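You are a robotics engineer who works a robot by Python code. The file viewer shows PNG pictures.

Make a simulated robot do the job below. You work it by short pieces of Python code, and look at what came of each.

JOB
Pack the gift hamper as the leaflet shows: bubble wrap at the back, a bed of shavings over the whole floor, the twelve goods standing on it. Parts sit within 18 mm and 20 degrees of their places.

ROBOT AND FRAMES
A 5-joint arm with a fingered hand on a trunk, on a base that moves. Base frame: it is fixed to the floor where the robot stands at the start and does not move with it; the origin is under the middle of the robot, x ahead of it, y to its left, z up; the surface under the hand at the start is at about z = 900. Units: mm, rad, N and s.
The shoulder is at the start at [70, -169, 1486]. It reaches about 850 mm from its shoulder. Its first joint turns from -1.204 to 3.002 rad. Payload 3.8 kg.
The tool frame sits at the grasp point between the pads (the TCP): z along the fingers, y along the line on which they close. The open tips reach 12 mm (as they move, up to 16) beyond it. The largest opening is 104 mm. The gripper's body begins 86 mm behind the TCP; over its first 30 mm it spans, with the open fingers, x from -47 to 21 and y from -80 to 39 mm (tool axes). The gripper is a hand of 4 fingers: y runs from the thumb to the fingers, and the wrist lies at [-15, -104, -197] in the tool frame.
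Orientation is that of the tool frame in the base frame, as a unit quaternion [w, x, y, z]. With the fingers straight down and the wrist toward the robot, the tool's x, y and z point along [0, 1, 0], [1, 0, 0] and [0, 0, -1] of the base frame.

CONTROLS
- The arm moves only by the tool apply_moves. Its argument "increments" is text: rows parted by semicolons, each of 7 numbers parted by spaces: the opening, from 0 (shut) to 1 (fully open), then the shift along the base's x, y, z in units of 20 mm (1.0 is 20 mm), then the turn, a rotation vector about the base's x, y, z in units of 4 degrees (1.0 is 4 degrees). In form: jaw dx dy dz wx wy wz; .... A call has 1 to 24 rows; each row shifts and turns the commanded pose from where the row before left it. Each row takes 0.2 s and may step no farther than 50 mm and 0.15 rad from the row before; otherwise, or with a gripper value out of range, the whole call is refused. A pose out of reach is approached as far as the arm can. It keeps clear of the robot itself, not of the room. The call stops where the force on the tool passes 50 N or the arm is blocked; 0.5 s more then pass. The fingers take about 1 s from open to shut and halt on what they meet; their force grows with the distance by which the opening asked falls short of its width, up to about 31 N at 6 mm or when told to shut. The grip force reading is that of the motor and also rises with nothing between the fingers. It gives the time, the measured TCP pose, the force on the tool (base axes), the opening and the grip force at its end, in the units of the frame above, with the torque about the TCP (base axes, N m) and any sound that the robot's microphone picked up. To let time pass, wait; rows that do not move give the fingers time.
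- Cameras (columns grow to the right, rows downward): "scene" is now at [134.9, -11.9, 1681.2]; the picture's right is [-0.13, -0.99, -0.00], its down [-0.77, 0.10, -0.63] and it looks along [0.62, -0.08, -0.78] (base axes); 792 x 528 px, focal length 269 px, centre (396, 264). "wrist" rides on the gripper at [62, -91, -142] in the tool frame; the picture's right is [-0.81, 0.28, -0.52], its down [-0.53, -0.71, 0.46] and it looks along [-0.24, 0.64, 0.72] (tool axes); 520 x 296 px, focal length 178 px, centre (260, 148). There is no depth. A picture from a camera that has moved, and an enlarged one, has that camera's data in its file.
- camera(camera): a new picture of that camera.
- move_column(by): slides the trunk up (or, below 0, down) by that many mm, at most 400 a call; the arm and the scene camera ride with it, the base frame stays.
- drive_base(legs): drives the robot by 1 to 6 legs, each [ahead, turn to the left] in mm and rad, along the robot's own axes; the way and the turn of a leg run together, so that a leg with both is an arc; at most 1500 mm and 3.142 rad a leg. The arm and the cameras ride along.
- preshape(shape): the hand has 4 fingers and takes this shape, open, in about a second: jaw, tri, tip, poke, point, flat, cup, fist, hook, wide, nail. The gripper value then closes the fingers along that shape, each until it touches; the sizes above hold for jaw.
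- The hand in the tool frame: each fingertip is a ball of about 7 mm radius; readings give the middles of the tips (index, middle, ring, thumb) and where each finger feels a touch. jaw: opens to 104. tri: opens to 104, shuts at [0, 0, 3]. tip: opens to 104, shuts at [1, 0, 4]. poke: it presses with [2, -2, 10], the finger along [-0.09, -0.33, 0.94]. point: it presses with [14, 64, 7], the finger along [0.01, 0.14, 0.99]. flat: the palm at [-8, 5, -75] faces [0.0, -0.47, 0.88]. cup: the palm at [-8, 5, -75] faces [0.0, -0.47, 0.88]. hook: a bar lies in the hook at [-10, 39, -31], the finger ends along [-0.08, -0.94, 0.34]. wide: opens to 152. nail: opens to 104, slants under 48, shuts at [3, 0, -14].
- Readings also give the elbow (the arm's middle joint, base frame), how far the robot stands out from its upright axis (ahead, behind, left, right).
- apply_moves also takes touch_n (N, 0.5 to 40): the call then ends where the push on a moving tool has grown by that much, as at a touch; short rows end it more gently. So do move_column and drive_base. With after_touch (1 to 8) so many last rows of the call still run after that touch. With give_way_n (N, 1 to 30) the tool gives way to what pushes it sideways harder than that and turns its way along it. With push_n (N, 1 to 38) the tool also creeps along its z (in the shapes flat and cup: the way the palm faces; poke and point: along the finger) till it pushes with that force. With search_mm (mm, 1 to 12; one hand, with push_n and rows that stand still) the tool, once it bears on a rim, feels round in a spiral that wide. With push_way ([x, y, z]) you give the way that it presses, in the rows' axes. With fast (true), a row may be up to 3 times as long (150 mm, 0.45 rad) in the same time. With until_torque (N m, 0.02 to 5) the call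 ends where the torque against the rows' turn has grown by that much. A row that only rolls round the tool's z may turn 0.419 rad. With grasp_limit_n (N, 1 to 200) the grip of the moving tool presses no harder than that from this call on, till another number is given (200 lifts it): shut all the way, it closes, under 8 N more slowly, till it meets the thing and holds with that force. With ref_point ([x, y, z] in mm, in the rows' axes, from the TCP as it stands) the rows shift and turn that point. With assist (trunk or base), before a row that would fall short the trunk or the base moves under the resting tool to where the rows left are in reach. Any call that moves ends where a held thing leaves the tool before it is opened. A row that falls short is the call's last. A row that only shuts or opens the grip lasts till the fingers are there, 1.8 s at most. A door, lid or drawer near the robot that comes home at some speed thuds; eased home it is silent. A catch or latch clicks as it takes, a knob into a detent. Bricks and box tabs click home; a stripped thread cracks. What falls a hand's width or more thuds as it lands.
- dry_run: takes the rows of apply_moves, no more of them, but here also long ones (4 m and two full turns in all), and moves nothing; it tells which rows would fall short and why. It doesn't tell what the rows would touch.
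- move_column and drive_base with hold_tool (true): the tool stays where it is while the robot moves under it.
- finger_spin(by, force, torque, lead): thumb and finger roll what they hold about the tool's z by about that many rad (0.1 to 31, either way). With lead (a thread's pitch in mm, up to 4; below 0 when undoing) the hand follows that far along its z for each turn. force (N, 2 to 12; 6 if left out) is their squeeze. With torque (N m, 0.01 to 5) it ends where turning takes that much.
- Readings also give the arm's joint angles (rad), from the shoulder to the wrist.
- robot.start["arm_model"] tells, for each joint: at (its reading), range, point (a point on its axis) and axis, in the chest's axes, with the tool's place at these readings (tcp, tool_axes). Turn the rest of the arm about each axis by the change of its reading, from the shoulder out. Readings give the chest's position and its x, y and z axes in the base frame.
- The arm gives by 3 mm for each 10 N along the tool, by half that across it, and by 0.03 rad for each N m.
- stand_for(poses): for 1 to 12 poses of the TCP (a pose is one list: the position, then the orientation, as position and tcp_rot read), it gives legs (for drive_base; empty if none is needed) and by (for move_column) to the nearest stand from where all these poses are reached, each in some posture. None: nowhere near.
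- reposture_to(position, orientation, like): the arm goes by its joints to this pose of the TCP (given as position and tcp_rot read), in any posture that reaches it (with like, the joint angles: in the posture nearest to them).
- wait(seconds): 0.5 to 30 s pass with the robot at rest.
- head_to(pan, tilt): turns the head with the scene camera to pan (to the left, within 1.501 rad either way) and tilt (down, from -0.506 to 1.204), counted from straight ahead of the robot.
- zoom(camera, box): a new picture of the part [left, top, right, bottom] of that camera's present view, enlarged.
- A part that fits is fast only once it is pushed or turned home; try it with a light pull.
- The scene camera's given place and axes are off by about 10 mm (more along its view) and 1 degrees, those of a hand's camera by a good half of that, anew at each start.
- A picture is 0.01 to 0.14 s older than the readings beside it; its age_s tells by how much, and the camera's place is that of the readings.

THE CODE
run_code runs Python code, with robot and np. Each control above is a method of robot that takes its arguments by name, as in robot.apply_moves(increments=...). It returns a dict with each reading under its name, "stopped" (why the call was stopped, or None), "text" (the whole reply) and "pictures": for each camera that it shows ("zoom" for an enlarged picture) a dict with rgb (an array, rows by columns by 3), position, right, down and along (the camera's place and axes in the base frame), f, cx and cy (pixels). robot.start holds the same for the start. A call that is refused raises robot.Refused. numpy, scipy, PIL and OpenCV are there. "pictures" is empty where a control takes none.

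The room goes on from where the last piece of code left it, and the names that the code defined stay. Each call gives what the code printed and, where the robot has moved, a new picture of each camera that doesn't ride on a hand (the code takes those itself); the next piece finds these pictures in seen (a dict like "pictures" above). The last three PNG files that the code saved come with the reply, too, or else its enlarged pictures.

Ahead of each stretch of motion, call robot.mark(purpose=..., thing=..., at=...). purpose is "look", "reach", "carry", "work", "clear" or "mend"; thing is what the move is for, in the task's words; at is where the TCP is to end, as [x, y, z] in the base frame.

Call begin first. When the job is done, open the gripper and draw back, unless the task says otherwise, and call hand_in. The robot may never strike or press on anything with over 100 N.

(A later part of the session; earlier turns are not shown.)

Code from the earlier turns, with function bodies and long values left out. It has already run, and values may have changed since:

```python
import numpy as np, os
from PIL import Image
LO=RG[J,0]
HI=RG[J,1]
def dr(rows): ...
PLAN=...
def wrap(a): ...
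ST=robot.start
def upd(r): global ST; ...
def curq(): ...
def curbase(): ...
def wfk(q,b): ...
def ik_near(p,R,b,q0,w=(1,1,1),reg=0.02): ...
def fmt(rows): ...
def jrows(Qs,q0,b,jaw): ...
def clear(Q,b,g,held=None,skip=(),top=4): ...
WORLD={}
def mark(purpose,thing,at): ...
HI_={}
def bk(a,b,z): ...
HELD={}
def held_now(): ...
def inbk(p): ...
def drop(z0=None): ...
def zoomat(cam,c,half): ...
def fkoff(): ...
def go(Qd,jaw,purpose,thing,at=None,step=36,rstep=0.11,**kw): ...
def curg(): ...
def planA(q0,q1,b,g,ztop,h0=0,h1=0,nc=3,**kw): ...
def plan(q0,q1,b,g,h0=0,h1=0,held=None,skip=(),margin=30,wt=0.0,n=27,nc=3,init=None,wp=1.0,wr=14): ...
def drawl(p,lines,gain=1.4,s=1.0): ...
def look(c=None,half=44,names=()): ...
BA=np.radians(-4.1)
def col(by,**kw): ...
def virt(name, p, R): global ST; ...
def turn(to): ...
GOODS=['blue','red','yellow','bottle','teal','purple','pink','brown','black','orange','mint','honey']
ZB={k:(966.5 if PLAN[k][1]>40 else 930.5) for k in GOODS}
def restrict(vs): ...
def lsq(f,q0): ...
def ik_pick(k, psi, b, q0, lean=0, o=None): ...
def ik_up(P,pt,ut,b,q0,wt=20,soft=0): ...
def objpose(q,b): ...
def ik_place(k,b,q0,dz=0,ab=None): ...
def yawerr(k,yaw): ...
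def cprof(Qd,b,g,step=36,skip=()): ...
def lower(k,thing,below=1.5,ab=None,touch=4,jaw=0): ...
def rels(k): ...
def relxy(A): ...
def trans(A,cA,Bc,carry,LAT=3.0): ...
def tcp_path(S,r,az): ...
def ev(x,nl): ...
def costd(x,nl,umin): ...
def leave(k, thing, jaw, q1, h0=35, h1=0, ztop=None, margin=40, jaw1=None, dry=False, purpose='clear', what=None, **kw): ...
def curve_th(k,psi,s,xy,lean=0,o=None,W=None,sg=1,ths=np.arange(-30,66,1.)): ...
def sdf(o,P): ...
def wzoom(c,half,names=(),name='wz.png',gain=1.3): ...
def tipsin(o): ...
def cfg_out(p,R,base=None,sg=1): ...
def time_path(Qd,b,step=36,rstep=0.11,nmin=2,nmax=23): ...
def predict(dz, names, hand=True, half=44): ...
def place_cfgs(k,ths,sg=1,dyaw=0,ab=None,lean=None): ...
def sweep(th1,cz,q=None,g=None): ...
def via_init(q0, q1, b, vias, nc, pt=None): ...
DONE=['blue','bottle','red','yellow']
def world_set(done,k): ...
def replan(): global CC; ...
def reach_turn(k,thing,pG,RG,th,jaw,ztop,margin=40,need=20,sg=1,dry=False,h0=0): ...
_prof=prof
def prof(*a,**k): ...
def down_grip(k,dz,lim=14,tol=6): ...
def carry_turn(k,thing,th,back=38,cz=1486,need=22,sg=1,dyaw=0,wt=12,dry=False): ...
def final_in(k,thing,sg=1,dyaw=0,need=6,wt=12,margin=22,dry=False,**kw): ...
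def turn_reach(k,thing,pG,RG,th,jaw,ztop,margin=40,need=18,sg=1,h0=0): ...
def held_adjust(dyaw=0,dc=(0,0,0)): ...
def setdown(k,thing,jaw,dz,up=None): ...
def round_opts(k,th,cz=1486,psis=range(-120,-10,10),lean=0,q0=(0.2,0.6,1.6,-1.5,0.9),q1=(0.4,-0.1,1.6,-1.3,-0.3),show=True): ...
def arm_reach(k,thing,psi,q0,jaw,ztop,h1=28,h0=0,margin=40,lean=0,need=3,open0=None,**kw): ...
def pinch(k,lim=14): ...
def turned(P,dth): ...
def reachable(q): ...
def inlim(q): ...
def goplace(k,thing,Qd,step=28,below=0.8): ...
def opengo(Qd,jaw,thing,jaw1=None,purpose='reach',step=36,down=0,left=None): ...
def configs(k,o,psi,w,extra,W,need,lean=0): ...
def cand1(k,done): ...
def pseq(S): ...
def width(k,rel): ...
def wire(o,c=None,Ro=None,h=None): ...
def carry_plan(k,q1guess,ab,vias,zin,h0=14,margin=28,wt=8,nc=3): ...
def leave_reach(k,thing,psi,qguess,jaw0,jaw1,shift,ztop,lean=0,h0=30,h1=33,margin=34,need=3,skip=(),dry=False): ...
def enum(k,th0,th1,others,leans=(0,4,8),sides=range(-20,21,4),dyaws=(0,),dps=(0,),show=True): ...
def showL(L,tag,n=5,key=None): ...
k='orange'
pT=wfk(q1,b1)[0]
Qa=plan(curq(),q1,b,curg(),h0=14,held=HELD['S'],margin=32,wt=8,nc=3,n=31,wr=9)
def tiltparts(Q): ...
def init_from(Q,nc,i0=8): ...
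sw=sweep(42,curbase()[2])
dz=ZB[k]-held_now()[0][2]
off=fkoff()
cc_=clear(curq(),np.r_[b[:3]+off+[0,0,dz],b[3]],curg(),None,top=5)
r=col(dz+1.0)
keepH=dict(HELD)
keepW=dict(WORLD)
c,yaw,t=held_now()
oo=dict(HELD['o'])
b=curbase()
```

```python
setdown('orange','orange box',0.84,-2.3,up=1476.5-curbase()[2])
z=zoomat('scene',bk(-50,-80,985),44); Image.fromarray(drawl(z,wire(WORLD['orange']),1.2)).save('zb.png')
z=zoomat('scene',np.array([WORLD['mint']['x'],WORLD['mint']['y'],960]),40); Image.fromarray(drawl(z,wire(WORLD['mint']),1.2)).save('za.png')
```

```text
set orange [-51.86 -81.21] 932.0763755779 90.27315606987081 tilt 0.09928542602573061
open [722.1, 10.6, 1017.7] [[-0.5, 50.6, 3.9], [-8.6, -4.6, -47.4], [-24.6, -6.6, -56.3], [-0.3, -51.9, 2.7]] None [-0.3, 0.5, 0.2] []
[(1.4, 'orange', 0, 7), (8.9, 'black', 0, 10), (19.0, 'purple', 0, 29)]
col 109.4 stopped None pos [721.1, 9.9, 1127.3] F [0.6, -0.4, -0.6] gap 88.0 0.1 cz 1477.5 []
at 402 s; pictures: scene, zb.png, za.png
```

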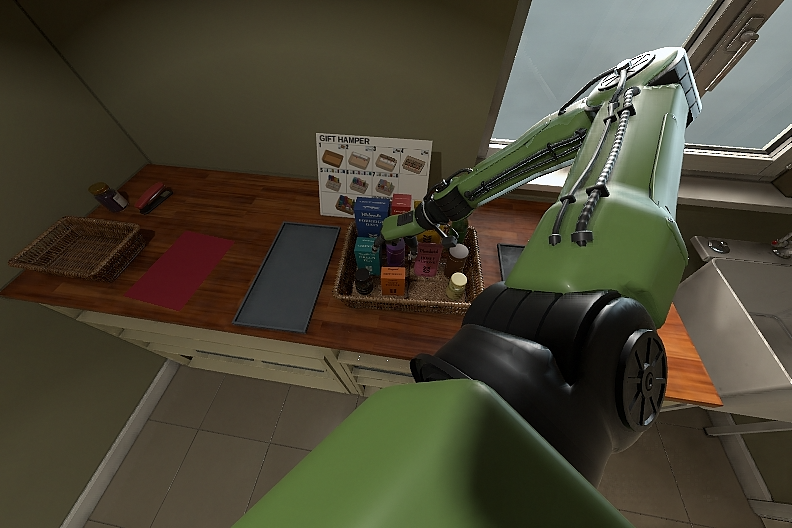

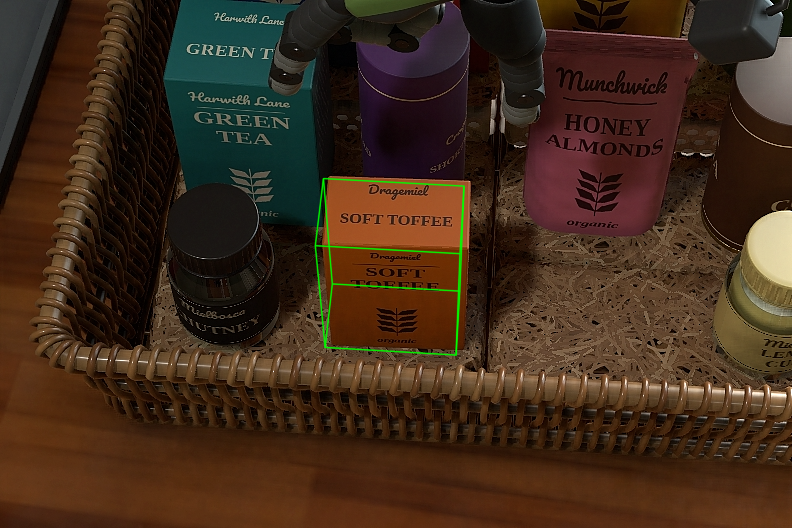

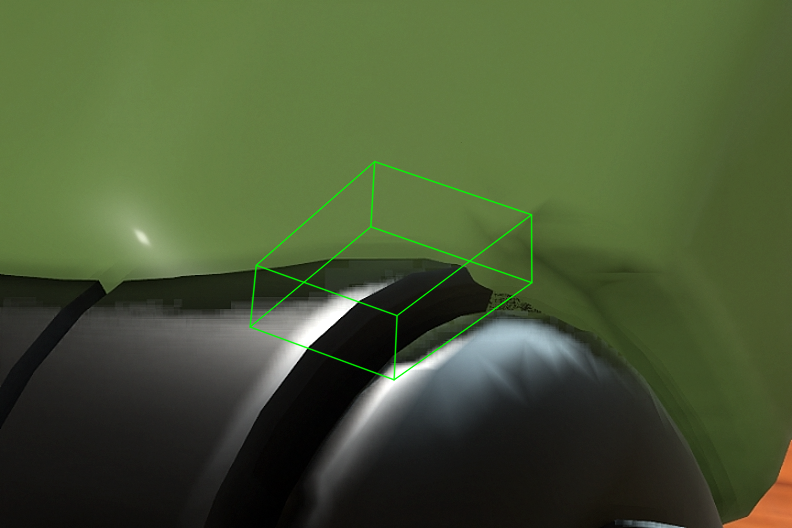

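```python
k='mint'; b=curbase(); print(b)
for ln in (3,3.5,4):
    qg,s,e=ik_pick(k,WORLD[k]['yaw'],b,np.array([-0.8,1.03,0.39,0.41,1.97]),np.radians(ln))
    virt(k,*wfk(qg,b)[:2]); qq=ik_place(k,b,np.array([-0.45,0.76,2.1,-1.27,1.28])); c_,y_,t_=objpose(qq,b); HELD.clear()
    print(ln,'s %.1f e %.3f'%(s,e),qg.round(2),qq.round(2),'yaw err %.1f'%np.degrees(wrap(y_-BA)))
qg,s,e=ik_pick(k,WORLD[k]['yaw'],b,np.array([-0.8,1.03,0.39,0.41,1.97]),np.radians(3))
Qd=planA(curq(),qg,b,78,1120,h0=0,h1=36,margin=40)
_prof(Qd,b,78); print(clear(Qd,b,88,top=4),clear(Qd[60:],b,72,top=3))
```

```text
[ 189.9   -31.5  1477.5     0.74]
3 s -1.5 e 0.000 [-0.83  1.04  0.42  0.37  1.97] [-0.43  0.74  2.1  -1.29  1.23] yaw err 1.5
3.5 s -0.4 e 0.000 [-0.79  1.02  0.37  0.41  1.95] [-0.46  0.76  2.1  -1.25  1.26] yaw err 2.0
4 s 0.5 e 0.000 [-0.76  1.02  0.33  0.45  1.94] [-0.48  0.78  2.1  -1.21  1.27] yaw err 3.2
[ 726.   -1. 1121.] [  4.  -4. 111.] elb 1513 68.8 purple 10
[ 731.  -22. 1115.] [ 10.  -4. 111.] elb 1500 56.3 purple 10
[ 734.  -49. 1110.] [ 17.  -3. 110.] elb 1486 50.0 purple 10
[ 738.  -85. 1106.] [ 22.  -2. 109.] elb 1472 49.4 purple 10
[ 740. -125. 1102.] [ 27.  -2. 106.] elb 1459 41.3 pink 29
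[ 743. -165. 1098.] [ 30.  -0. 101.] elb 1448 37.5 pink 27
[ 745. -205. 1094.] [32.  1. 96.] elb 1438 37.1 pink 10
[ 747. -245. 1090.] [33.  2. 90.] elb 1429 39.3 brown 10
[ 749. -286. 1086.] [32.  3. 84.] elb 1421 38.6 brown 10
[ 749. -326. 1082.] [31.  4. 77.] elb 1413 54.7 brown 10
[ 749. -365. 1078.] [29.  4. 70.] elb 1406 83.6 basket 10
[ 747. -403. 1075.] [27.  5. 64.] elb 1399 103.8 basket 10
[ 745. -439. 1073.] [24.  5. 57.] elb 1394 133.5 basket 10
[ 741. -473. 1070.] [21.  5. 51.] elb 1390 126.6 mint 33
[ 737. -504. 1068.] [19.  6. 44.] elb 1386 104.4 mint 33
[ 733. -532. 1065.] [16.  6. 37.] elb 1384 86.4 mint 33
[ 728. -559. 1061.] [14.  7. 31.] elb 1382 72.5 mint 33
[ 723. -582. 1057.] [11.  7. 24.] elb 1381 62.4 mint 33
[ 718. -603. 1051.] [ 9.  7. 17.] elb 1380 47.0 mint 10
[ 712. -622. 1044.] [ 7.  6. 10.] elb 1379 38.2 mint 10
[ 706. -637. 1034.] [6. 5. 4.] elb 1377 32.8 mint 10
[ 704. -642. 1003.] [2. 2. 0.] elb 1356 19.1 mint 34
[ 704. -642.  989.] [-0. -0.  0.] elb 1339 6.5 mint 16
[(6.5, 'mint', 88, 16), (36.5, 'pink', 24, 10), (38.3, 'bottle', 23, 48), (38.8, 'brown', 30, 10)] [(6.5, 'mint', 28, 16), (74.9, 'counter', 28, 33), (276.1, 'sill', 3, 4)]
at 402 s; pictures: none, as the robot has not moved
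```

```python
r=go(Qd,lambda n:list(np.interp(np.arange(n),[n*0.2,n*0.7],[0.84,0.68])),'reach','mint box')
predict(0,['mint']); look(names=['mint']); print(curq())
```

```text
go 23 rows; stopped None pos [ 703.  -642.   988.7] err [-1.13 -0.09  0.02] rot err [ 0.17 -0.23 -0.03] F [-0.6, -0.2, -1.2] gap 68.8 0.0 cz 1477.5 []
mint tips (along d, along w, below top) [[40.7, -1.3, -12.0], [-7.5, -9.0, 38.1], [-10.9, -24.7, 45.4], [-44.2, -0.7, -15.6]] half 19.309141914802815 31.948343788532508
[[(6.4, 'mint', 0, 16), (74.8, 'counter', 0, 33)], [(6.4, 'mint', 0, 16), (74.8, 'counter', 0, 33)], [(6.4, 'mint', 0, 16), (74.8, 'counter', 0, 33)]]
[-0.82  1.03  0.41  0.38  1.97]
at 407 s; pictures: scene, look.png
```

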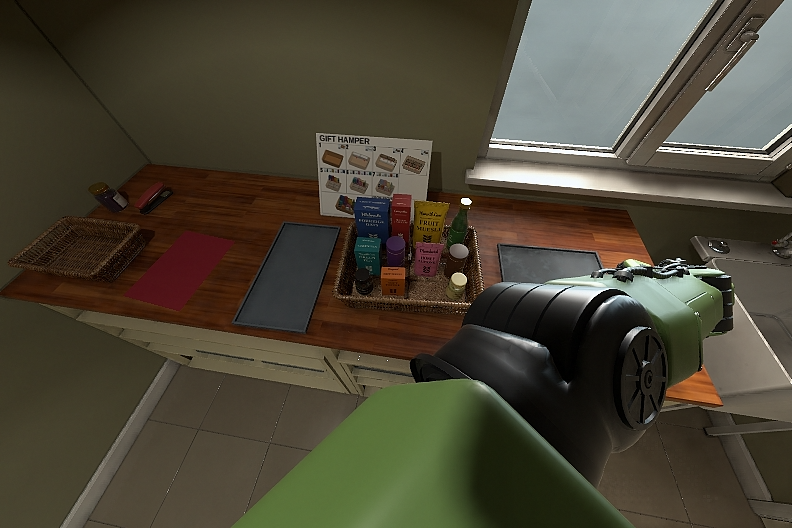

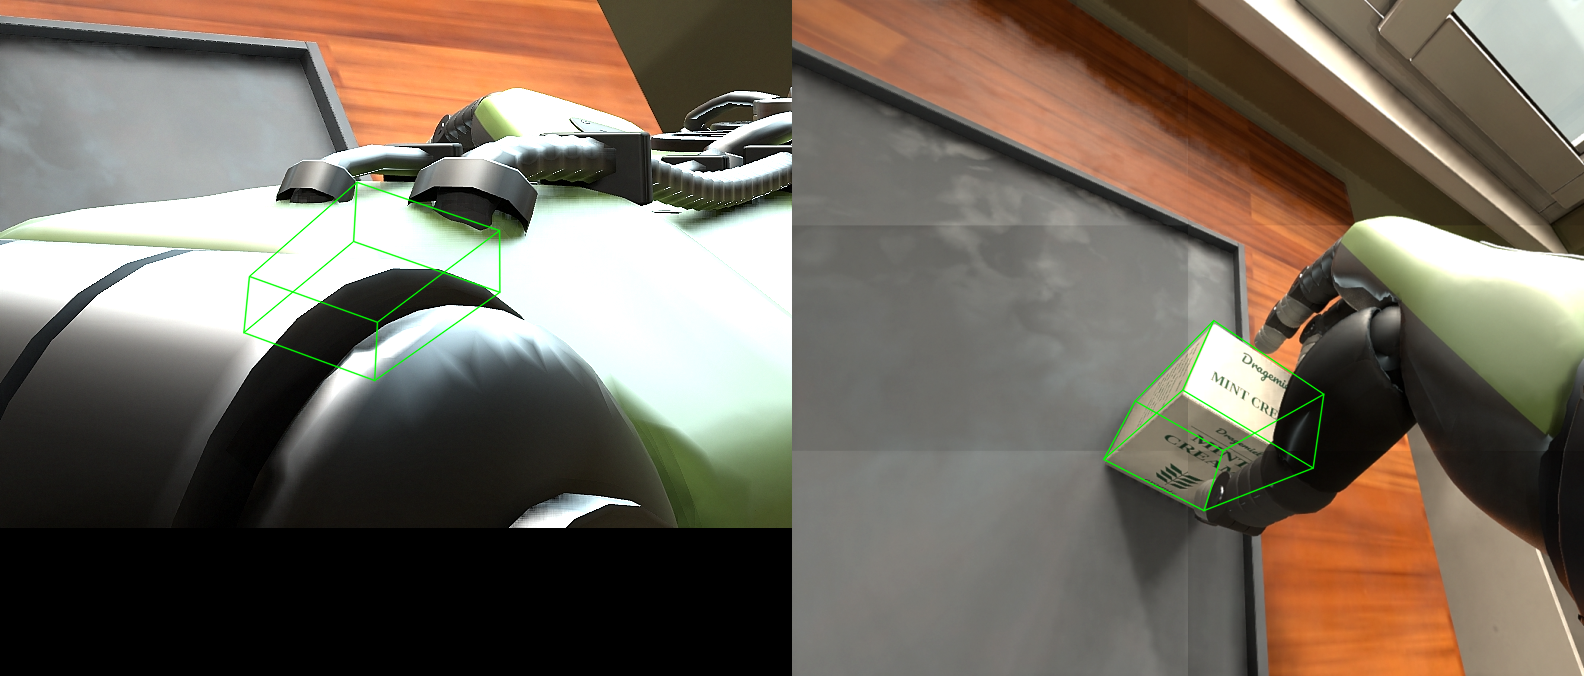

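```python
pinch('mint',14)
b=curbase(); c0=objpose(curq(),b)[0]
print(inbk([WORLD['orange']['x'],WORLD['orange']['y'],0]),inbk([WORLD['honey']['x'],WORLD['honey']['y'],0]),PLAN['mint'] if 'mint' in PLAN else PLAN)
Qd=carry_plan('mint',[-0.43,0.74,2.1,-1.29,1.23],(50.5,-79.5),[c0+[-10,30,150],np.array([680,-400,1070]),np.array([690,-150,1075])],1000,h0=12,margin=30,wt=8)
cprof(Qd,b,curg())
```

```text
{'stopped': None, 'time_s': 409.3, 'position': [703.2, -641.7, 988.8], 'tcp_rot': [0.029, 0.85, 0.526, 0.005], 'force': [-0.2, -0.1, -0.2], 'finger_gap': 34.3, 'finger_force': 13.8, 'joint angles': [-0.822, 1.035, 0.0, 0.41, 0.0, 0.379, 1.972], 'robot x, y, heading': [187.6, -32.2, 0.741], 'chest position': [189.5, -31.4, 1477.5]}
   mean force : [0.13, -0.03, 0.08]
   touch : [[0.3, 17.8, 4.8], None, None, [-0.3, -21.9, 3.4]]
   joints allow a turn about the tool's z of : [0.175, 0.0]
[[0.3, 22.1, 4.0], [-9.1, -3.9, -52.4], [-24.8, -6.9, -61.6], [-0.1, -27.2, 3.2]]
[[0.3, 17.8, 4.8], None, None, [-0.3, -21.9, 3.4]] [-0.2, -0.1, -0.2]
held mint bottom centre in tool [ 2.38 -6.64 84.06]
held at [603.43 -52.9 ] 904.4742833608943 yaw -22.365128774084294 tilt 1.2074182697257333e-06
[-51.86 -81.21] [140.33 -80.42] (50, -78.4)
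[ 708. -631.  924.] yaw -22 tilt 3.0 [-0.93  1.09  0.47  0.41  2.08] [(7.5, 'counter', 61), (283.2, 'sill', 4)]
[ 740. -607.  934.] yaw -21 tilt 3.8 [-0.99  1.17  0.58  0.34  2.18] [(23.4, 'counter', 61), (255.1, 'sill', 4)]
[ 772. -582.  936.] yaw -22 tilt 2.6 [-1.04  1.24  0.72  0.2   2.27] [(31.2, 'counter', 61), (228.9, 'sill', 4)]
[ 802. -555.  934.] yaw -24 tilt 1.1 [-1.07  1.3   0.86  0.02  2.35] [(31.8, 'counter', 58), (208.8, 'sill', 4)]
[ 822. -529.  932.] yaw -26 tilt 3.6 [-1.1   1.35  1.   -0.18  2.42] [(29.0, 'counter', 58), (194.2, 'basket', 56)]
[ 835. -503.  932.] yaw -27 tilt 7.0 [-1.11  1.38  1.14 -0.37  2.47] [(27.5, 'counter', 60), (163.7, 'basket', 56)]
[ 843. -478.  934.] yaw -29 tilt 10.5 [-1.12  1.42  1.27 -0.56  2.51] [(27.4, 'counter', 60), (137.3, 'brown', 57)]
[ 844. -452.  939.] yaw -30 tilt 14.0 [-1.12  1.44  1.4  -0.76  2.54] [(29.2, 'counter', 60), (109.6, 'brown', 57)]
[ 840. -427.  949.] yaw -31 tilt 17.4 [-1.11  1.45  1.53 -0.95  2.56] [(34.5, 'counter', 60), (89.8, 'brown', 56)]
[ 831. -401.  962.] yaw -32 tilt 20.6 [-1.1   1.46  1.67 -1.15  2.56] [(43.7, 'counter', 60), (79.2, 'brown', 56)]
[ 817. -375.  979.] yaw -33 tilt 23.3 [-1.07  1.46  1.81 -1.34  2.54] [(56.8, 'counter', 60), (65.1, 'basket', 68)]
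[ 798. -349.  999.] yaw -34 tilt 25.3 [-1.03  1.44  1.96 -1.53  2.5 ] [(49.3, 'basket', 68), (73.7, 'counter', 60)]
[ 775. -322. 1019.] yaw -34 tilt 26.0 [-0.98  1.41  2.1  -1.7   2.43] [(27.4, 'basket', 60), (66.0, 'brown', 68)]
[ 750. -295. 1037.] yaw -34 tilt 25.2 [-0.9   1.36  2.23 -1.84  2.32] [(22.9, 'basket', 60), (53.1, 'brown', 68)]
[ 724. -261. 1050.] yaw -32 tilt 22.1 [-0.8   1.28  2.35 -1.94  2.16] [(31.0, 'basket', 60), (36.6, 'honey', 60)]
[ 706. -220. 1054.] yaw -29 tilt 17.3 [-0.67  1.17  2.43 -1.97  1.97] [(25.9, 'honey', 60), (26.8, 'brown', 63)]
[ 700. -175. 1053.] yaw -24 tilt 12.3 [-0.54  1.06  2.46 -1.95  1.78] [(25.3, 'brown', 63), (28.0, 'honey', 60)]
[ 705. -129. 1048.] yaw -20 tilt 7.8 [-0.41  0.94  2.44 -1.9   1.59] [(29.8, 'honey', 59), (38.5, 'brown', 63)]
[ 716.  -89. 1033.] yaw -18 tilt 3.8 [-0.27  0.8   2.35 -1.86  1.44] [(24.6, 'honey', 61), (34.9, 'orange', 60)]
[715. -87. 998.] yaw -21 tilt 0.0 [-0.25  0.72  2.23 -1.81  1.42] [(24.3, 'basket', 58), (27.3, 'honey', 61)]
[715. -87. 976.] yaw -14 tilt 0.0 [-0.32  0.73  2.2  -1.64  1.37] [(24.9, 'basket', 58), (28.6, 'honey', 61)]
[715. -87. 955.] yaw -7 tilt 0.0 [-0.38  0.74  2.16 -1.48  1.32] [(23.1, 'C2', 63), (25.4, 'basket', 58)]
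[715. -87. 945.] yaw -4 tilt 0.0 [-0.4   0.75  2.13 -1.4   1.29] [(13.5, 'C2', 60), (25.4, 'C1', 63)]
at 409 s; pictures: scene, look.png
```

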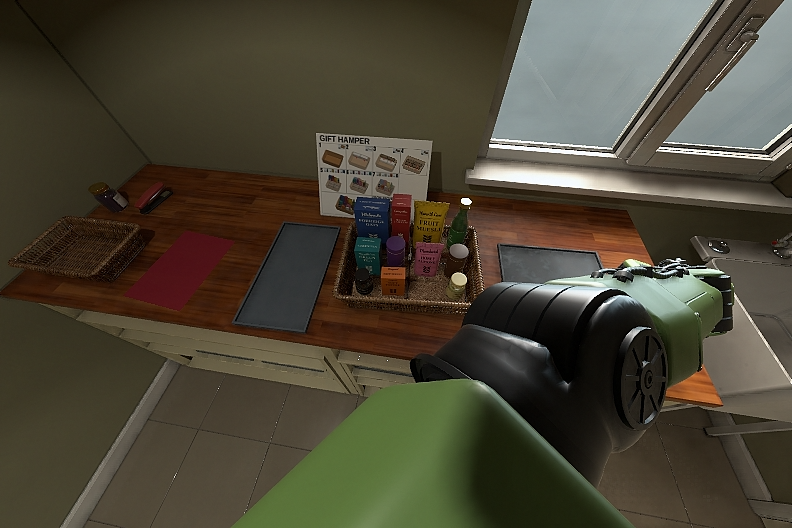

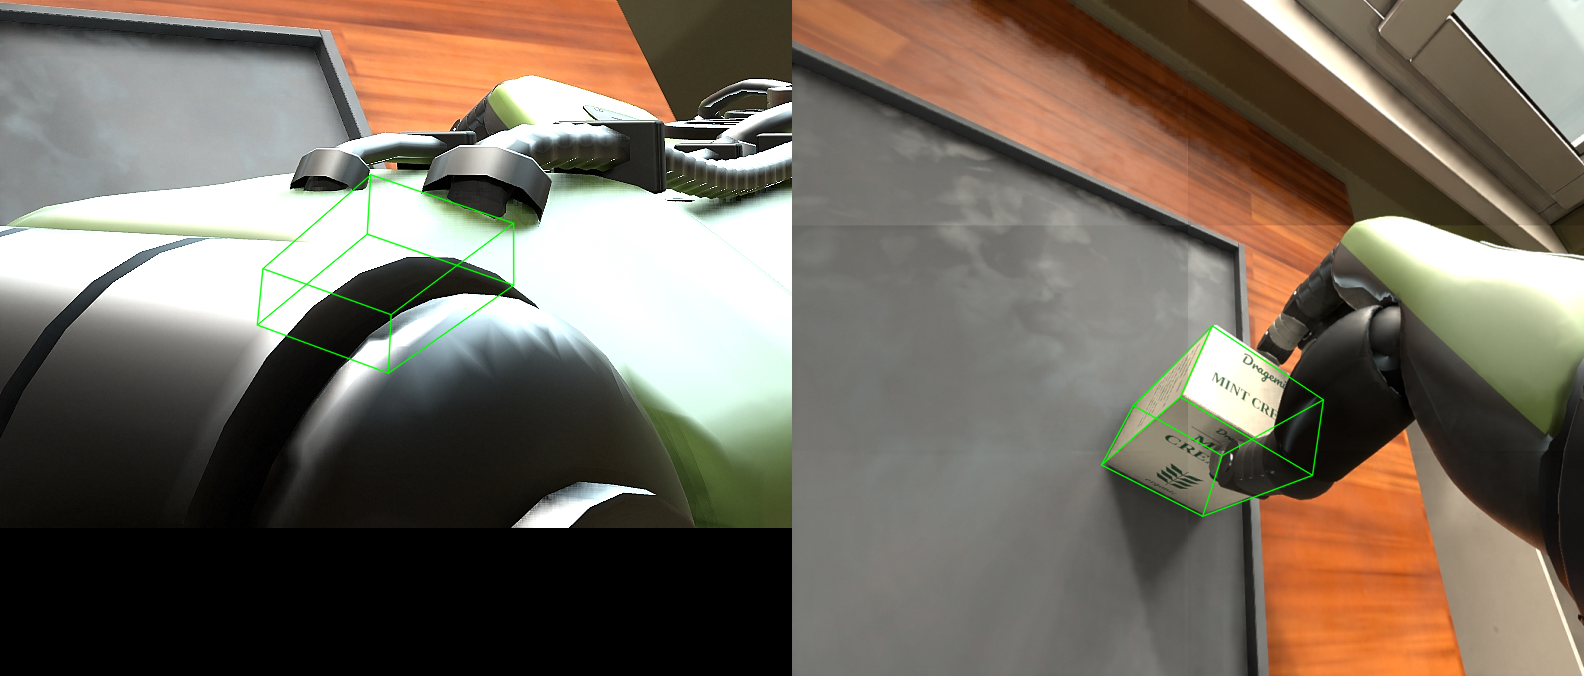

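```python
res_={}
for wt in (1.5,3,4.5):
    for nm,vias in (('a',[c0+[-10,30,150],np.array([680,-400,1070]),np.array([690,-150,1075])]),('b',[c0+[-60,60,60],np.array([600,-400,1040]),np.array([640,-150,1075])])):
        Q=carry_plan('mint',[-0.43,0.74,2.1,-1.29,1.23],(50.5,-79.5),vias,1000,h0=10,margin=32,wt=wt); P=wfk(Q,b)[0]; res_[wt,nm]=Q
        print(wt,nm,'cost %.0f'%plan.cost,'len %.0f'%np.linalg.norm(np.diff(P,axis=0),axis=1).sum(),tiltparts(Q),clear(Q[15:-6],b,curg(),HELD['S'],top=2),len(time_path(Q,b)),P[:,0].min().round(),P[:,0].max().round(),Q.min(0).round(2),Q.max(0).round(2))
cprof(res_[3,'a'],b,curg())
```

```text
1.5 a cost 37 len 766 [23.6 25.1] [(24.2, 'basket', 81, 58), (25.9, 'counter', 0, 61)] 23 700.0 811.0 [-1.12  0.72  0.41 -1.96  1.29] [-0.22  1.4   2.45  0.4   2.37]
1.5 b cost 36 len 776 [26.7 23.3] [(24.2, 'basket', 81, 58), (25.6, 'counter', 0, 63)] 23 705.0 824.0 [-1.12  0.72  0.41 -1.96  1.29] [-0.22  1.44  2.42  0.4   2.34]
3 a cost 48 len 770 [25.1 18.5] [(23.2, 'counter', 0, 61), (24.2, 'basket', 81, 58)] 23 697.0 822.0 [-1.12  0.72  0.41 -1.97  1.29] [-0.22  1.43  2.45  0.4   2.49]
3 b cost 49 len 774 [24.5 18.2] [(24.1, 'counter', 0, 61), (24.2, 'basket', 81, 58)] 23 696.0 825.0 [-1.12  0.72  0.41 -1.97  1.29] [-0.22  1.44  2.45  0.4   2.5 ]
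4.5 a cost 63 len 780 [25.4 10.9] [(24.2, 'basket', 81, 58), (24.2, 'counter', 0, 61)] 23 692.0 833.0 [-1.12  0.72  0.41 -1.97  1.29] [-0.23  1.47  2.46  0.4   2.53]
4.5 b cost 63 len 779 [25.4 11. ] [(24.2, 'basket', 81, 58), (24.5, 'counter', 0, 61)] 23 692.0 831.0 [-1.12  0.72  0.41 -1.97  1.29] [-0.23  1.46  2.46  0.4   2.52]
[ 711. -631.  922.] yaw -22 tilt 2.7 [-0.92  1.09  0.48  0.39  2.09] [(7.1, 'counter', 61), (281.2, 'sill', 4)]
[ 747. -610.  932.] yaw -25 tilt 2.4 [-0.99  1.17  0.62  0.26  2.23] [(21.8, 'counter', 61), (251.1, 'sill', 4)]
[ 781. -592.  934.] yaw -28 tilt 1.7 [-1.04  1.24  0.77  0.06  2.34] [(29.4, 'counter', 61), (226.7, 'sill', 4)]
[ 804. -575.  935.] yaw -30 tilt 4.8 [-1.08  1.29  0.9  -0.13  2.41] [(31.4, 'counter', 58), (212.2, 'sill', 4)]
[ 821. -557.  936.] yaw -31 tilt 8.7 [-1.1   1.33  1.03 -0.33  2.45] [(30.8, 'counter', 60), (190.8, 'basket', 57)]
[ 831. -537.  939.] yaw -32 tilt 12.7 [-1.11  1.36  1.16 -0.52  2.48] [(30.9, 'counter', 60), (161.5, 'basket', 57)]
[ 835. -514.  944.] yaw -32 tilt 16.7 [-1.12  1.39  1.29 -0.72  2.49] [(32.5, 'counter', 60), (135.3, 'basket', 57)]
[ 834. -490.  952.] yaw -31 tilt 20.5 [-1.12  1.41  1.42 -0.91  2.48] [(36.5, 'counter', 60), (109.7, 'brown', 57)]
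[ 826. -463.  963.] yaw -31 tilt 24.0 [-1.1   1.42  1.56 -1.11  2.45] [(43.4, 'counter', 60), (87.0, 'brown', 57)]
[ 813. -433.  978.] yaw -29 tilt 27.0 [-1.08  1.43  1.71 -1.31  2.39] [(53.4, 'counter', 60), (76.0, 'brown', 56)]
[ 795. -402.  994.] yaw -28 tilt 29.1 [-1.04  1.42  1.85 -1.48  2.31] [(66.7, 'counter', 60), (75.1, 'brown', 56)]
[ 774. -372. 1011.] yaw -26 tilt 30.2 [-0.98  1.4   1.99 -1.64  2.21] [(66.7, 'basket', 68), (81.9, 'counter', 60)]
[ 753. -340. 1027.] yaw -23 tilt 30.1 [-0.91  1.36  2.12 -1.76  2.09] [(47.3, 'basket', 60), (79.3, 'brown', 76)]
[ 732. -305. 1042.] yaw -21 tilt 28.8 [-0.83  1.31  2.24 -1.86  1.95] [(30.3, 'basket', 60), (65.5, 'brown', 73)]
[ 715. -266. 1054.] yaw -18 tilt 26.1 [-0.72  1.24  2.35 -1.93  1.79] [(30.0, 'basket', 60), (37.8, 'honey', 60)]
[ 705. -222. 1063.] yaw -15 tilt 21.8 [-0.59  1.15  2.42 -1.96  1.62] [(27.5, 'honey', 60), (29.5, 'brown', 63)]
[ 705. -173. 1065.] yaw -13 tilt 16.2 [-0.45  1.03  2.45 -1.96  1.48] [(27.7, 'brown', 63), (32.6, 'honey', 60)]
[ 712. -124. 1059.] yaw -15 tilt 9.5 [-0.31  0.89  2.42 -1.94  1.39] [(40.3, 'brown', 62), (41.3, 'honey', 59)]
[ 716.  -95. 1037.] yaw -19 tilt 3.8 [-0.23  0.78  2.34 -1.91  1.39] [(30.3, 'honey', 61), (41.2, 'orange', 60)]
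[715. -87. 999.] yaw -22 tilt 0.0 [-0.24  0.72  2.23 -1.82  1.42] [(24.3, 'basket', 58), (24.9, 'honey', 61)]
[715. -87. 976.] yaw -14 tilt 0.0 [-0.32  0.73  2.2  -1.65  1.37] [(24.9, 'basket', 58), (28.6, 'honey', 61)]
[715. -87. 955.] yaw -7 tilt 0.0 [-0.38  0.74  2.16 -1.48  1.32] [(23.2, 'C2', 63), (25.4, 'basket', 58)]
[715. -87. 945.] yaw -4 tilt 0.0 [-0.4   0.75  2.13 -1.4   1.29] [(13.5, 'C2', 60), (25.4, 'C1', 63)]
at 409 s; pictures: none, as the robot has not moved
```

```python
z1c=WORLD['counter']['z1']; WORLD['counter']['z1']=910
try:
    Qd=carry_plan('mint',[-0.43,0.74,2.1,-1.29,1.23],(50.5,-79.5),[c0+[-10,30,150],np.array([680,-400,1070]),np.array([690,-150,1075])],1000,h0=12,margin=33,wt=7)
finally: WORLD['counter']['z1']=z1c
print(tiltparts(Qd)); cprof(Qd,b,curg())
qe=Qd[-1]; print(clear(Qd[-7:],b,curg(),None,top=4))
```

```text
[25.9  7.1]
[ 708. -630.  924.] yaw -21 tilt 3.2 [-0.92  1.09  0.47  0.42  2.07] [(7.5, 'counter', 61), (282.8, 'sill', 4)]
[ 742. -605.  938.] yaw -20 tilt 4.4 [-0.97  1.16  0.55  0.4   2.15] [(24.1, 'counter', 61), (253.9, 'sill', 4)]
[ 777. -582.  944.] yaw -20 tilt 3.5 [-1.01  1.23  0.66  0.28  2.23] [(35.1, 'counter', 61), (225.0, 'sill', 4)]
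[ 812. -557.  945.] yaw -22 tilt 1.9 [-1.05  1.3   0.8   0.1   2.32] [(40.6, 'counter', 61), (200.2, 'sill', 4)]
[ 836. -533.  944.] yaw -24 tilt 3.8 [-1.07  1.35  0.94 -0.1   2.39] [(40.6, 'counter', 58), (185.8, 'sill', 4)]
[ 852. -509.  943.] yaw -26 tilt 7.2 [-1.1   1.4   1.07 -0.3   2.45] [(39.4, 'counter', 58), (177.3, 'bottle', 57)]
[ 860. -486.  945.] yaw -27 tilt 10.9 [-1.11  1.43  1.21 -0.5   2.5 ] [(38.8, 'counter', 60), (146.6, 'bottle', 57)]
[ 862. -462.  949.] yaw -29 tilt 14.6 [-1.12  1.46  1.34 -0.7   2.54] [(39.5, 'counter', 60), (118.8, 'brown', 57)]
[ 857. -437.  956.] yaw -30 tilt 18.2 [-1.12  1.48  1.48 -0.9   2.56] [(42.9, 'counter', 60), (95.7, 'brown', 57)]
[ 846. -412.  967.] yaw -31 tilt 21.4 [-1.11  1.49  1.62 -1.1   2.56] [(49.9, 'counter', 60), (81.4, 'brown', 56)]
[ 829. -386.  981.] yaw -32 tilt 24.3 [-1.09  1.49  1.77 -1.3   2.55] [(60.6, 'counter', 60), (74.9, 'basket', 68)]
[ 807. -359. 1000.] yaw -33 tilt 26.3 [-1.06  1.47  1.92 -1.5   2.51] [(56.8, 'basket', 68), (75.3, 'counter', 60)]
[ 781. -333. 1019.] yaw -33 tilt 27.2 [-1.01  1.44  2.07 -1.67  2.44] [(36.4, 'basket', 60), (74.3, 'brown', 68)]
[ 754. -305. 1037.] yaw -32 tilt 26.4 [-0.93  1.39  2.21 -1.82  2.33] [(27.6, 'basket', 60), (58.0, 'brown', 68)]
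[ 727. -271. 1051.] yaw -30 tilt 23.6 [-0.83  1.31  2.33 -1.93  2.17] [(30.1, 'basket', 60), (44.6, 'honey', 60)]
[ 707. -230. 1057.] yaw -27 tilt 19.0 [-0.7   1.21  2.42 -1.97  1.97] [(28.0, 'honey', 60), (30.5, 'brown', 63)]
[ 701. -185. 1057.] yaw -23 tilt 14.0 [-0.56  1.09  2.46 -1.96  1.77] [(26.5, 'brown', 63), (29.8, 'honey', 60)]
[ 706. -137. 1054.] yaw -19 tilt 9.2 [-0.41  0.96  2.45 -1.92  1.58] [(32.8, 'honey', 60), (34.4, 'brown', 63)]
[ 717.  -94. 1039.] yaw -18 tilt 4.4 [-0.27  0.81  2.36 -1.88  1.43] [(28.6, 'honey', 61), (40.5, 'orange', 60)]
[ 715.  -87. 1000.] yaw -22 tilt 0.0 [-0.24  0.72  2.24 -1.83  1.42] [(24.3, 'basket', 58), (25.3, 'honey', 61)]
[715. -87. 977.] yaw -15 tilt 0.0 [-0.32  0.73  2.2  -1.65  1.38] [(24.9, 'basket', 58), (28.5, 'honey', 61)]
[715. -87. 955.] yaw -7 tilt 0.0 [-0.38  0.74  2.16 -1.48  1.32] [(23.5, 'C2', 63), (25.4, 'basket', 58)]
[715. -87. 945.] yaw -4 tilt 0.0 [-0.4   0.75  2.13 -1.4   1.29] [(13.5, 'C2', 60), (25.4, 'C1', 63)]
[(28.6, 'pink', 6, 4), (30.8, 'basket', 6, 33), (43.3, 'brown', 6, 26), (48.4, 'honey', 6, 28)]
at 409 s; pictures: none, as the robot has not moved
```

```python
def tiltmap(bb,z,xs=range(560,861,50),ys=range(-620,-80,60)):
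    print('z',z,'heading %.0f cz %.0f'%(np.degrees(bb[3]),bb[2]),list(ys))
    for x in xs:
        row=[]
        for y in ys:
            best=None
            for q0 in ([-0.9,1.2,1.0,-0.3,2.2],[-0.9,1.3,2.2,-1.7,2.2],[-0.4,0.9,2.3,-1.8,1.5],[-0.9,1.7,2.2,-0.9,1.8]):
                q=ik_up(np.array([x,y,z]),HELD['ct'],HELD['Ro'][:,2],bb,np.array(q0),wt=5); c,yw,t=objpose(q,bb); e=np.linalg.norm(c-[x,y,z])
                if e<3 and (best is None or t<best[0]-0.5): best=(t,np.degrees(wrap(yw-BA)))
            row.append('   --   ' if best is None else '%3.0f/%4.0f'%best)
        print(x,' '.join(row))
tiltmap(b,950); tiltmap(b,1045)
```

```text
z 950 heading 42 cz 1478 [-620, -560, -500, -440, -380, -320, -260, -200, -140]
560  37/ -75  34/ -73   5/  79  13/  83  16/ -63   8/ -55   0/ -44   2/ -56   8/ -50
610  34/-116  33/ -67   1/  80   8/  85  14/  89  10/ -47   3/ -35   0/ -40   5/ -15
660  33/ -63  31/ -61   0/  69   2/  86   7/  92  11/  96   5/ -28   0/ -15   1/  -9
710  30/ -56  30/ -55   0/  55   0/  76   1/  92   4/  98   4/ 104   2/  -9   0/ 104
760  26/ -49  27/ -48   0/  40   0/  59   0/  74   0/  86   0/  92   0/  90   0/  76
810   7/ -22  22/ -40   0/  22   0/  41   0/  55   0/  64   0/  68   0/  63   0/ -50
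860  15/ -25   8/ -14   3/  -7   0/  14   0/  30   0/  38   0/  35   0/-104   0/ -45
z 1045 heading 42 cz 1478 [-620, -560, -500, -440, -380, -320, -260, -200, -140]
560  57/ -46  60/ -28  12/  86  21/  89  29/  94  35/  97  39/ 100  39/ 105  36/ 115
610  53/ -71  53/ -36   8/  88  16/  93  23/  98  29/ 103  31/ 108  31/ 115  28/ 125
660  29/-125  48/ -65   3/  89  10/  96  17/ 101  21/ 107  24/ 113  23/ 121  20/ 132
710  23/-120  19/-130   0/  79   4/  96  10/ 103  14/ 110  16/ 117  14/ -32   8/ -27
760  18/-112  13/-123   0/  61   0/  87   2/ 104   6/ 111   8/ 119   7/ 127   5/ 137
810  14/-100   8/-112   0/  45   0/  66   0/  85   0/ 102   0/ 116   0/ 121   0/ 114
860  14/ -86   6/ -95   0/  27   0/  47   0/  63   0/  76   0/  84   0/  87   0/  82
at 409 s; pictures: none, as the robot has not moved
```

```python
pT=wfk(Qd[-1],b)[0]-[0,0,15]
r=go(Qd,0,'carry','mint box',at=pT)
look(held_now()[0]+[0,0,55]); print(ST.get('touch'),ST['force'],curq(),fkoff())
```

```text
go 23 rows; stopped None pos [ 715.1  -87.4 1030.2] err [-1.46  0.3   0.57] rot err [-0.36  0.38 -0.03] F [0.1, -0.2, -1.2] gap 33.6 14.1 cz 1479.3 [('touch', [[-0.1, 18.9, 3.8], None, None, [-0.2, -21.3, 2.9]])]
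held at [ 50.87 -81.5 ] 945.8858431921915 yaw -3.8333362028140754 tilt 0.528183468282507
[[-0.1, 18.9, 3.8], None, None, [-0.2, -21.3, 2.9]] [0.1, -0.2, -1.2] [-0.41  0.74  2.13 -1.41  1.28] [ 1.18  1.23 -0.72]
at 414 s; pictures: scene, look.png
```

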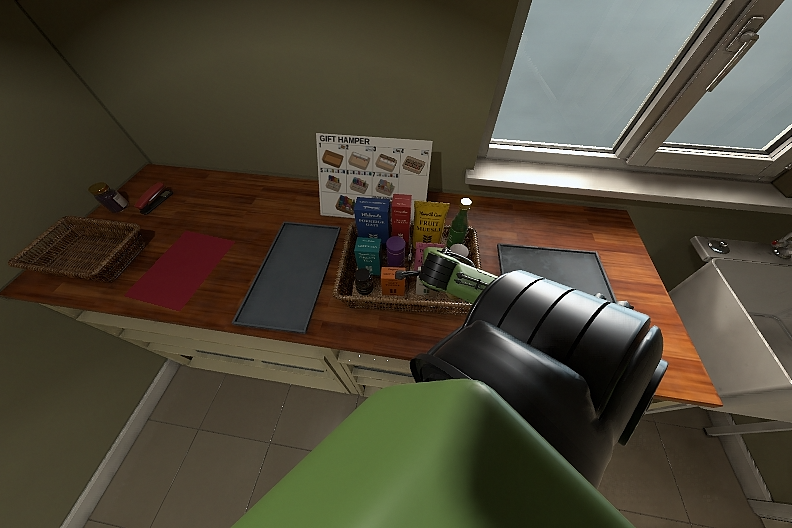

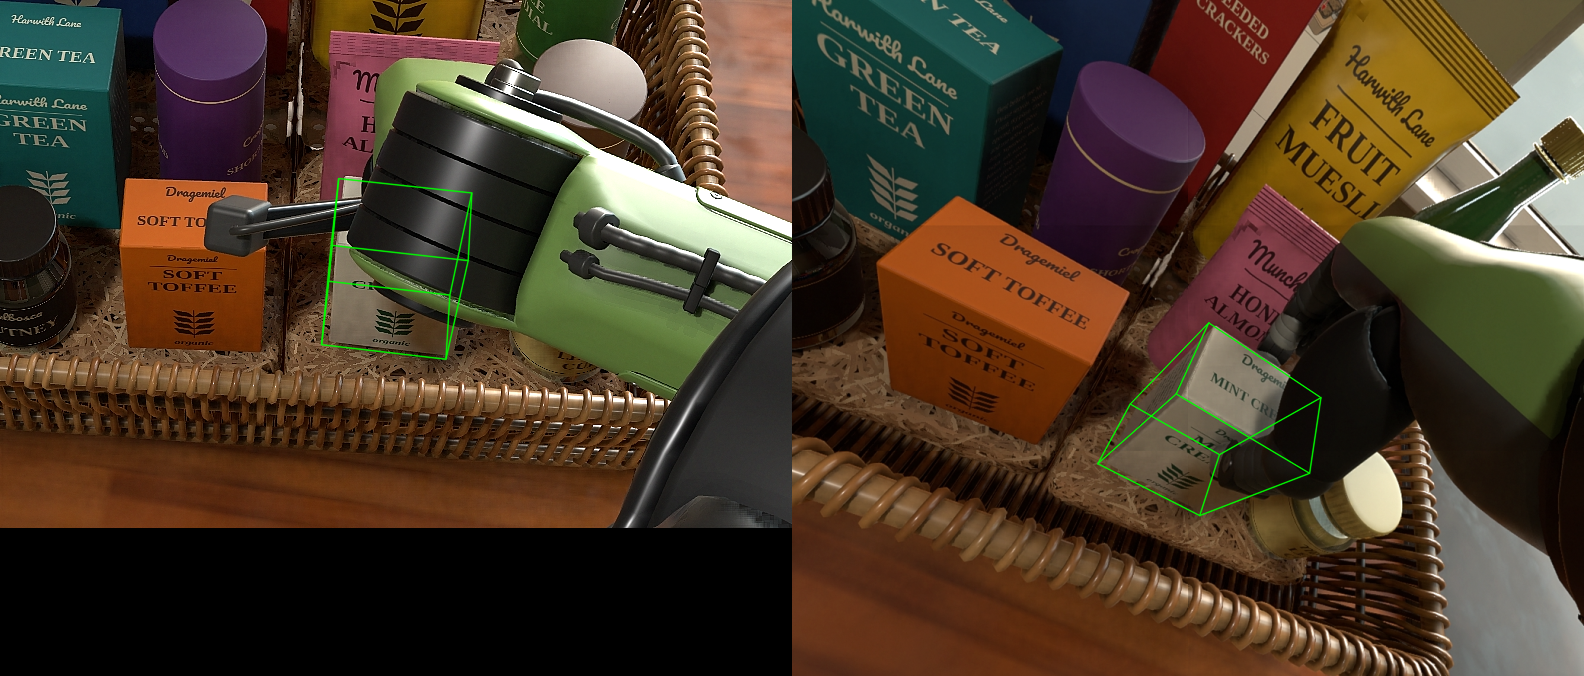

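```python
b=curbase(); off=fkoff(); Qs=[curq()]
for h in (7,2,-1.6,-1.6): Qs.append(ik_up(bk(50.3,-79.5,ZB[k]+h)-off,HELD['ct'],HELD['Ro'][:,2],b,Qs[-1]))
rows=jrows(np.array(Qs[1:]),curq(),b,0); d=dr(rows); assert not d.get('would fall short'),d['text']
mark('carry','mint box',wfk(Qs[-1],b)[0]+off); r=upd(robot.apply_moves(increments=fmt(rows)))
print(r['stopped'],r['force'],r.get('mean force'),r.get('touch'),[(x,r[x]) for x in r if 'sound' in x]); look(held_now()[0]+[0,0,55])
```

```text
None [-0.4, 0.0, 2.3] None [[0.0, 19.5, 3.4], None, None, [0.0, -21.8, 2.5]] []
held at [ 49.74 -79.75] 929.5682933009443 yaw 1.6262950517908616 tilt 0.25119460397944426
at 415 s; pictures: scene, look.png
```

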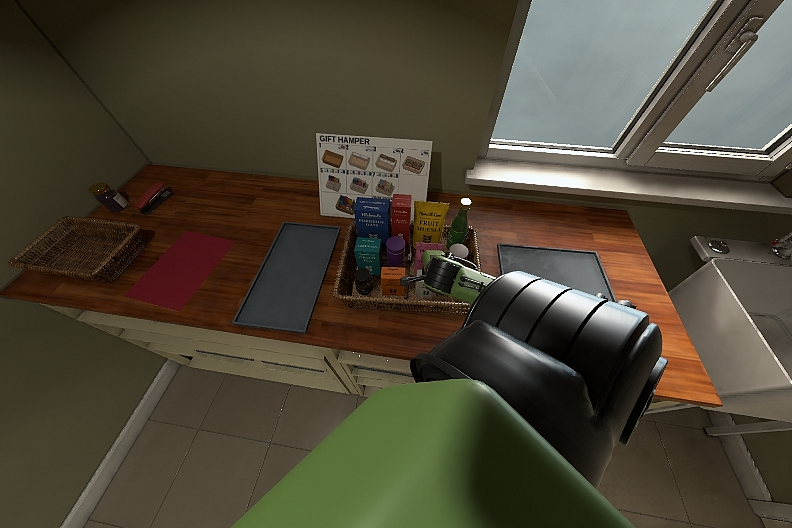

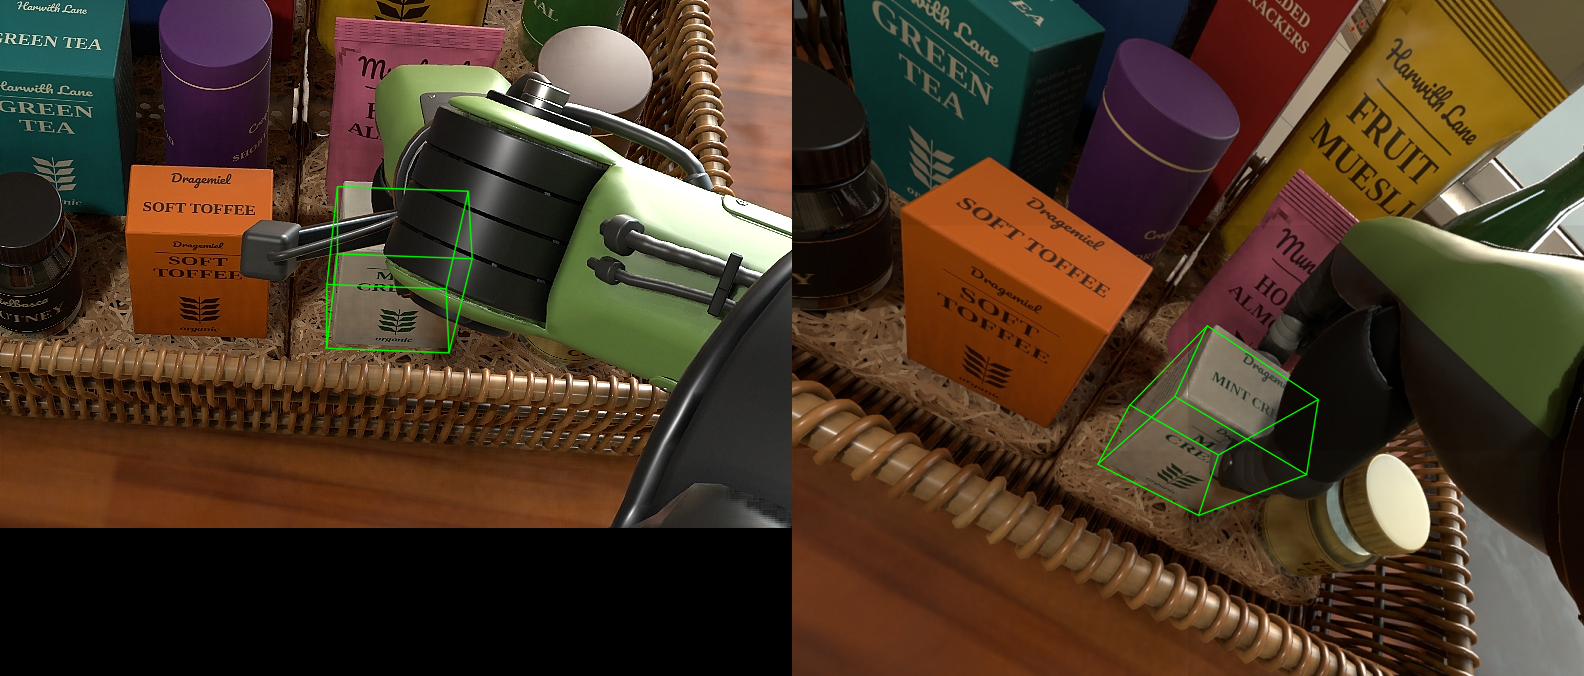

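```python
b=curbase(); q=curq(); p,R,_,_=wfk(q,b)
keepH=dict(HELD); drop(930.5); DONE.append('mint')
def ik_pos(P,q0): return lsq(lambda q_: np.r_[(wfk(q_,b)[0]-P)/5,(q_-q0)*np.array([1,1,1,1.5,1.5]),8*np.maximum(0,0.2-np.minimum(q_-LO,HI-q_))],q0)
for P in ([600,-330,1090],[620,-380,1100],[580,-300,1080],[560,-380,1080],[650,-400,1100]):
    qf=ik_pos(np.array(P,float),q); pf,Rf,E,W=wfk(qf,b); print(P,qf.round(2),pf.round(),'z axis',Rf[:,2].round(2),'elbow',E.round(),clear(qf,b,104,top=2))
```

```text
set mint [ 49.74 -79.75] 929.5682933009443 1.6262950517908523 tilt 0.25119460397944426
[600, -330, 1090] [-1.    1.16  2.31 -1.86  0.9 ] [ 600. -330. 1089.] z axis [-0.06 -0.9  -0.43] elbow [ 492. -407. 1381.] [(84.6, 'basket', 0, 4), (113.1, 'honey', 0, 1)]
[620, -380, 1100] [-1.01  1.19  2.16 -1.88  0.8 ] [ 620. -380. 1099.] z axis [-0.08 -0.97 -0.24] elbow [ 499. -405. 1387.] [(100.6, 'basket', 0, 44), (127.2, 'honey', 0, 44)]
[580, -300, 1080] [-0.97  1.1   2.38 -1.84  0.97] [ 580. -300. 1079.] z axis [-0.1  -0.82 -0.57] elbow [ 475. -409. 1367.] [(65.5, 'basket', 0, 10), (104.3, 'honey', 0, 4)]
[560, -380, 1080] [-1.04  1.07  2.22 -1.89  0.76] [ 560. -380. 1079.] z axis [-0.17 -0.95 -0.27] elbow [ 460. -416. 1369.] [(86.4, 'basket', 0, 44), (139.8, 'counter', 0, 10)]
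[650, -400, 1100] [-0.98  1.22  2.05 -1.85  0.93] [ 650. -400. 1100.] z axis [-0.11 -0.96 -0.25] elbow [ 509. -401. 1390.] [(97.6, 'basket', 0, 56), (133.5, 'honey', 0, 56)]
at 415 s; pictures: none, as the robot has not moved
```

```python
def ik_pos2(P,q0,w=3): return lsq(lambda q_: np.r_[(wfk(q_,b)[0]-P)/8,w*(wfk(q_,b)[1][:,2]-[0,0,-1]),(q_-q0)*0.3,10*np.maximum(0,0.2-np.minimum(q_-LO,HI-q_))],q0)
for P in ([600,-230,1075],[620,-330,1070],[660,-380,1070],[700,-400,1080],[580,-150,1090]):
    qf=ik_pos2(np.array(P,float),q); pf,Rf,E,W=wfk(qf,b); print(P,qf.round(2),pf.round(),'z axis',Rf[:,2].round(2),'elbow',E.round(),'wrist',W.round(),clear(qf,b,104,top=2))
```

```text
[600, -230, 1075] [-0.94  1.09  2.45 -1.82  2.25] [ 602. -231. 1072.] z axis [ 0.08 -0.14 -0.99] elbow [ 473. -408. 1362.] wrist [ 499. -146. 1252.] [(72.3, 'basket', 0, 10), (96.0, 'honey', 0, 10)]
[620, -330, 1070] [-1.03  1.14  2.24 -1.9   2.45] [ 621. -329. 1067.] z axis [ 0.15 -0.38 -0.91] elbow [ 483. -410. 1380.] wrist [ 521. -187. 1208.] [(48.6, 'basket', 0, 33), (130.4, 'honey', 0, 34)]
[660, -380, 1070] [-1.    1.17  2.05 -1.87  2.52] [ 661. -379. 1067.] z axis [ 0.22 -0.48 -0.85] elbow [ 492. -407. 1382.] wrist [ 559. -216. 1181.] [(84.1, 'basket', 0, 33), (107.6, 'honey', 0, 56)]
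[700, -400, 1080] [-0.97  1.22  1.94 -1.83  2.53] [ 701. -399. 1078.] z axis [ 0.27 -0.53 -0.8 ] elbow [ 508. -401. 1388.] wrist [ 591. -230. 1175.] [(102.7, 'honey', 0, 56), (104.4, 'basket', 0, 33)]
[580, -150, 1090] [-0.47  0.65  2.45 -1.97  0.46] [ 588. -150. 1076.] z axis [-0.13 -0.62 -0.78] elbow [ 421. -327. 1224.] wrist [ 527.  -68. 1274.] [(44.5, 'basket', 0, 10), (55.2, 'honey', 0, 10)]
at 415 s; pictures: none, as the robot has not moved
```

```python
qf=ik_pos2(np.array([735,-440,1045.]),np.array([-0.95,1.25,1.7,-1.2,2.0]),w=1.5); pf,Rf,E,W=wfk(qf,b); print(qf.round(2),pf.round(),Rf[:,2].round(2),E.round(),W.round(),clear(qf,b,104,top=2))
ty=R[:,1]*[1,1,0]; ty/=np.linalg.norm(ty); qs=ik_near(p+[0,0,1]-2*ty,R,b,q)
Qd=planA(qs,qf,b,75,1085,h0=28,margin=36); _prof(Qd,b,66); print(clear(Qd[:40],b,62,top=4),clear(Qd[40:],b,104,top=3))
```

```text
[-0.95  1.21  1.71 -1.54  2.5 ] [ 735. -440. 1045.] [ 0.26 -0.48 -0.84] [ 506. -400. 1384.] [ 624. -280. 1154.] [(85.6, 'brown', 0, 57), (91.2, 'honey', 0, 57)]
[ 714.  -88. 1038.] [15. 25. 54.] elb 1253 13.0 mint 16
[ 706. -101. 1066.] [15. 23. 49.] elb 1276 19.5 mint 33
[ 699. -124. 1078.] [14. 22. 43.] elb 1299 39.8 mint 10
[ 699. -152. 1083.] [13. 20. 38.] elb 1321 37.8 brown 10
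[ 702. -182. 1084.] [11. 18. 32.] elb 1341 36.0 brown 10
[ 708. -217. 1080.] [ 9. 16. 27.] elb 1360 38.7 brown 10
[ 714. -251. 1074.] [ 7. 14. 22.] elb 1374 42.1 honey 33
[ 718. -285. 1067.] [ 5. 11. 17.] elb 1383 44.0 basket 33
[ 722. -320. 1061.] [ 4.  8. 13.] elb 1389 43.5 basket 33
[ 726. -355. 1056.] [3. 6. 9.] elb 1390 55.3 basket 33
[ 730. -389. 1051.] [1. 3. 5.] elb 1389 78.7 basket 35
[ 734. -424. 1047.] [0. 1. 2.] elb 1386 84.0 brown 57
[ 735. -440. 1045.] [-0. -0. -0.] elb 1384 84.2 brown 57
[(7.0, 'mint', 0, 16), (10.8, 'basket', 0, 33), (22.3, 'pink', 0, 10), (37.7, 'brown', 37, 10)] [(34.1, 'basket', 24, 33), (37.2, 'brown', 0, 10), (40.2, 'honey', 12, 33)]
at 415 s; pictures: none, as the robot has not moved
```

```python
qf=ik_pos2(np.array([735,-490,1040.]),np.array([-0.9,1.2,1.5,-1.0,2.0]),w=0.6); pf,Rf,E,W=wfk(qf,b); print(qf.round(2),pf.round(),Rf[:,2].round(2),clear(qf,b,104,top=2))
Qd=planA(qs,qf,b,75,1085,h0=30,margin=36)
cA=clear(Qd[:40],b,59,top=3); cB=clear(Qd[40:],b,104,top=3); print(cA,cB); assert cA[0][0]>4 and cB[0][0]>25
Qs=time_path(Qd,b,36,nmax=21); n=len(Qs); jw=[0.56,0.56]+list(np.interp(np.arange(n),[n*0.4,n*0.85],[0.56,1.0]))
rows=jrows(np.r_[[q,qs],Qs],q,b,jw); d=dr(rows); assert not d.get('would fall short'),d['text']
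mark('clear','mint box',pf); r=upd(robot.apply_moves(increments=fmt(rows)))
print(r['stopped'],r['position'],r['force'],r['finger_gap'],[(x,r[x]) for x in r if x=='touch' or 'sound' in x])
z=zoomat('scene',bk(0,0,1020),80); HI_['f']=z; Image.fromarray(z['rgb']).save('zf.png')
Image.fromarray(drawl(z,[l for n in GOODS for l in wire(WORLD[n])],1)).save('zg.png')
```

```text
[-0.95  1.19  1.57 -1.45  2.35] [ 735. -490. 1040.] [ 0.17 -0.57 -0.81] [(82.7, 'basket', 0, 57), (95.7, 'counter', 0, 33)]
[(7.0, 'mint', 0, 16), (12.0, 'basket', 0, 33), (23.7, 'pink', 0, 10)] [(35.7, 'basket', 18, 33), (38.5, 'brown', 0, 10), (44.4, 'honey', 8, 33)]
None [736.5, -490.6, 1037.9] [0.2, 0.0, 0.0] 95.1 []
at 420 s; pictures: scene, zf.png, zg.png
```

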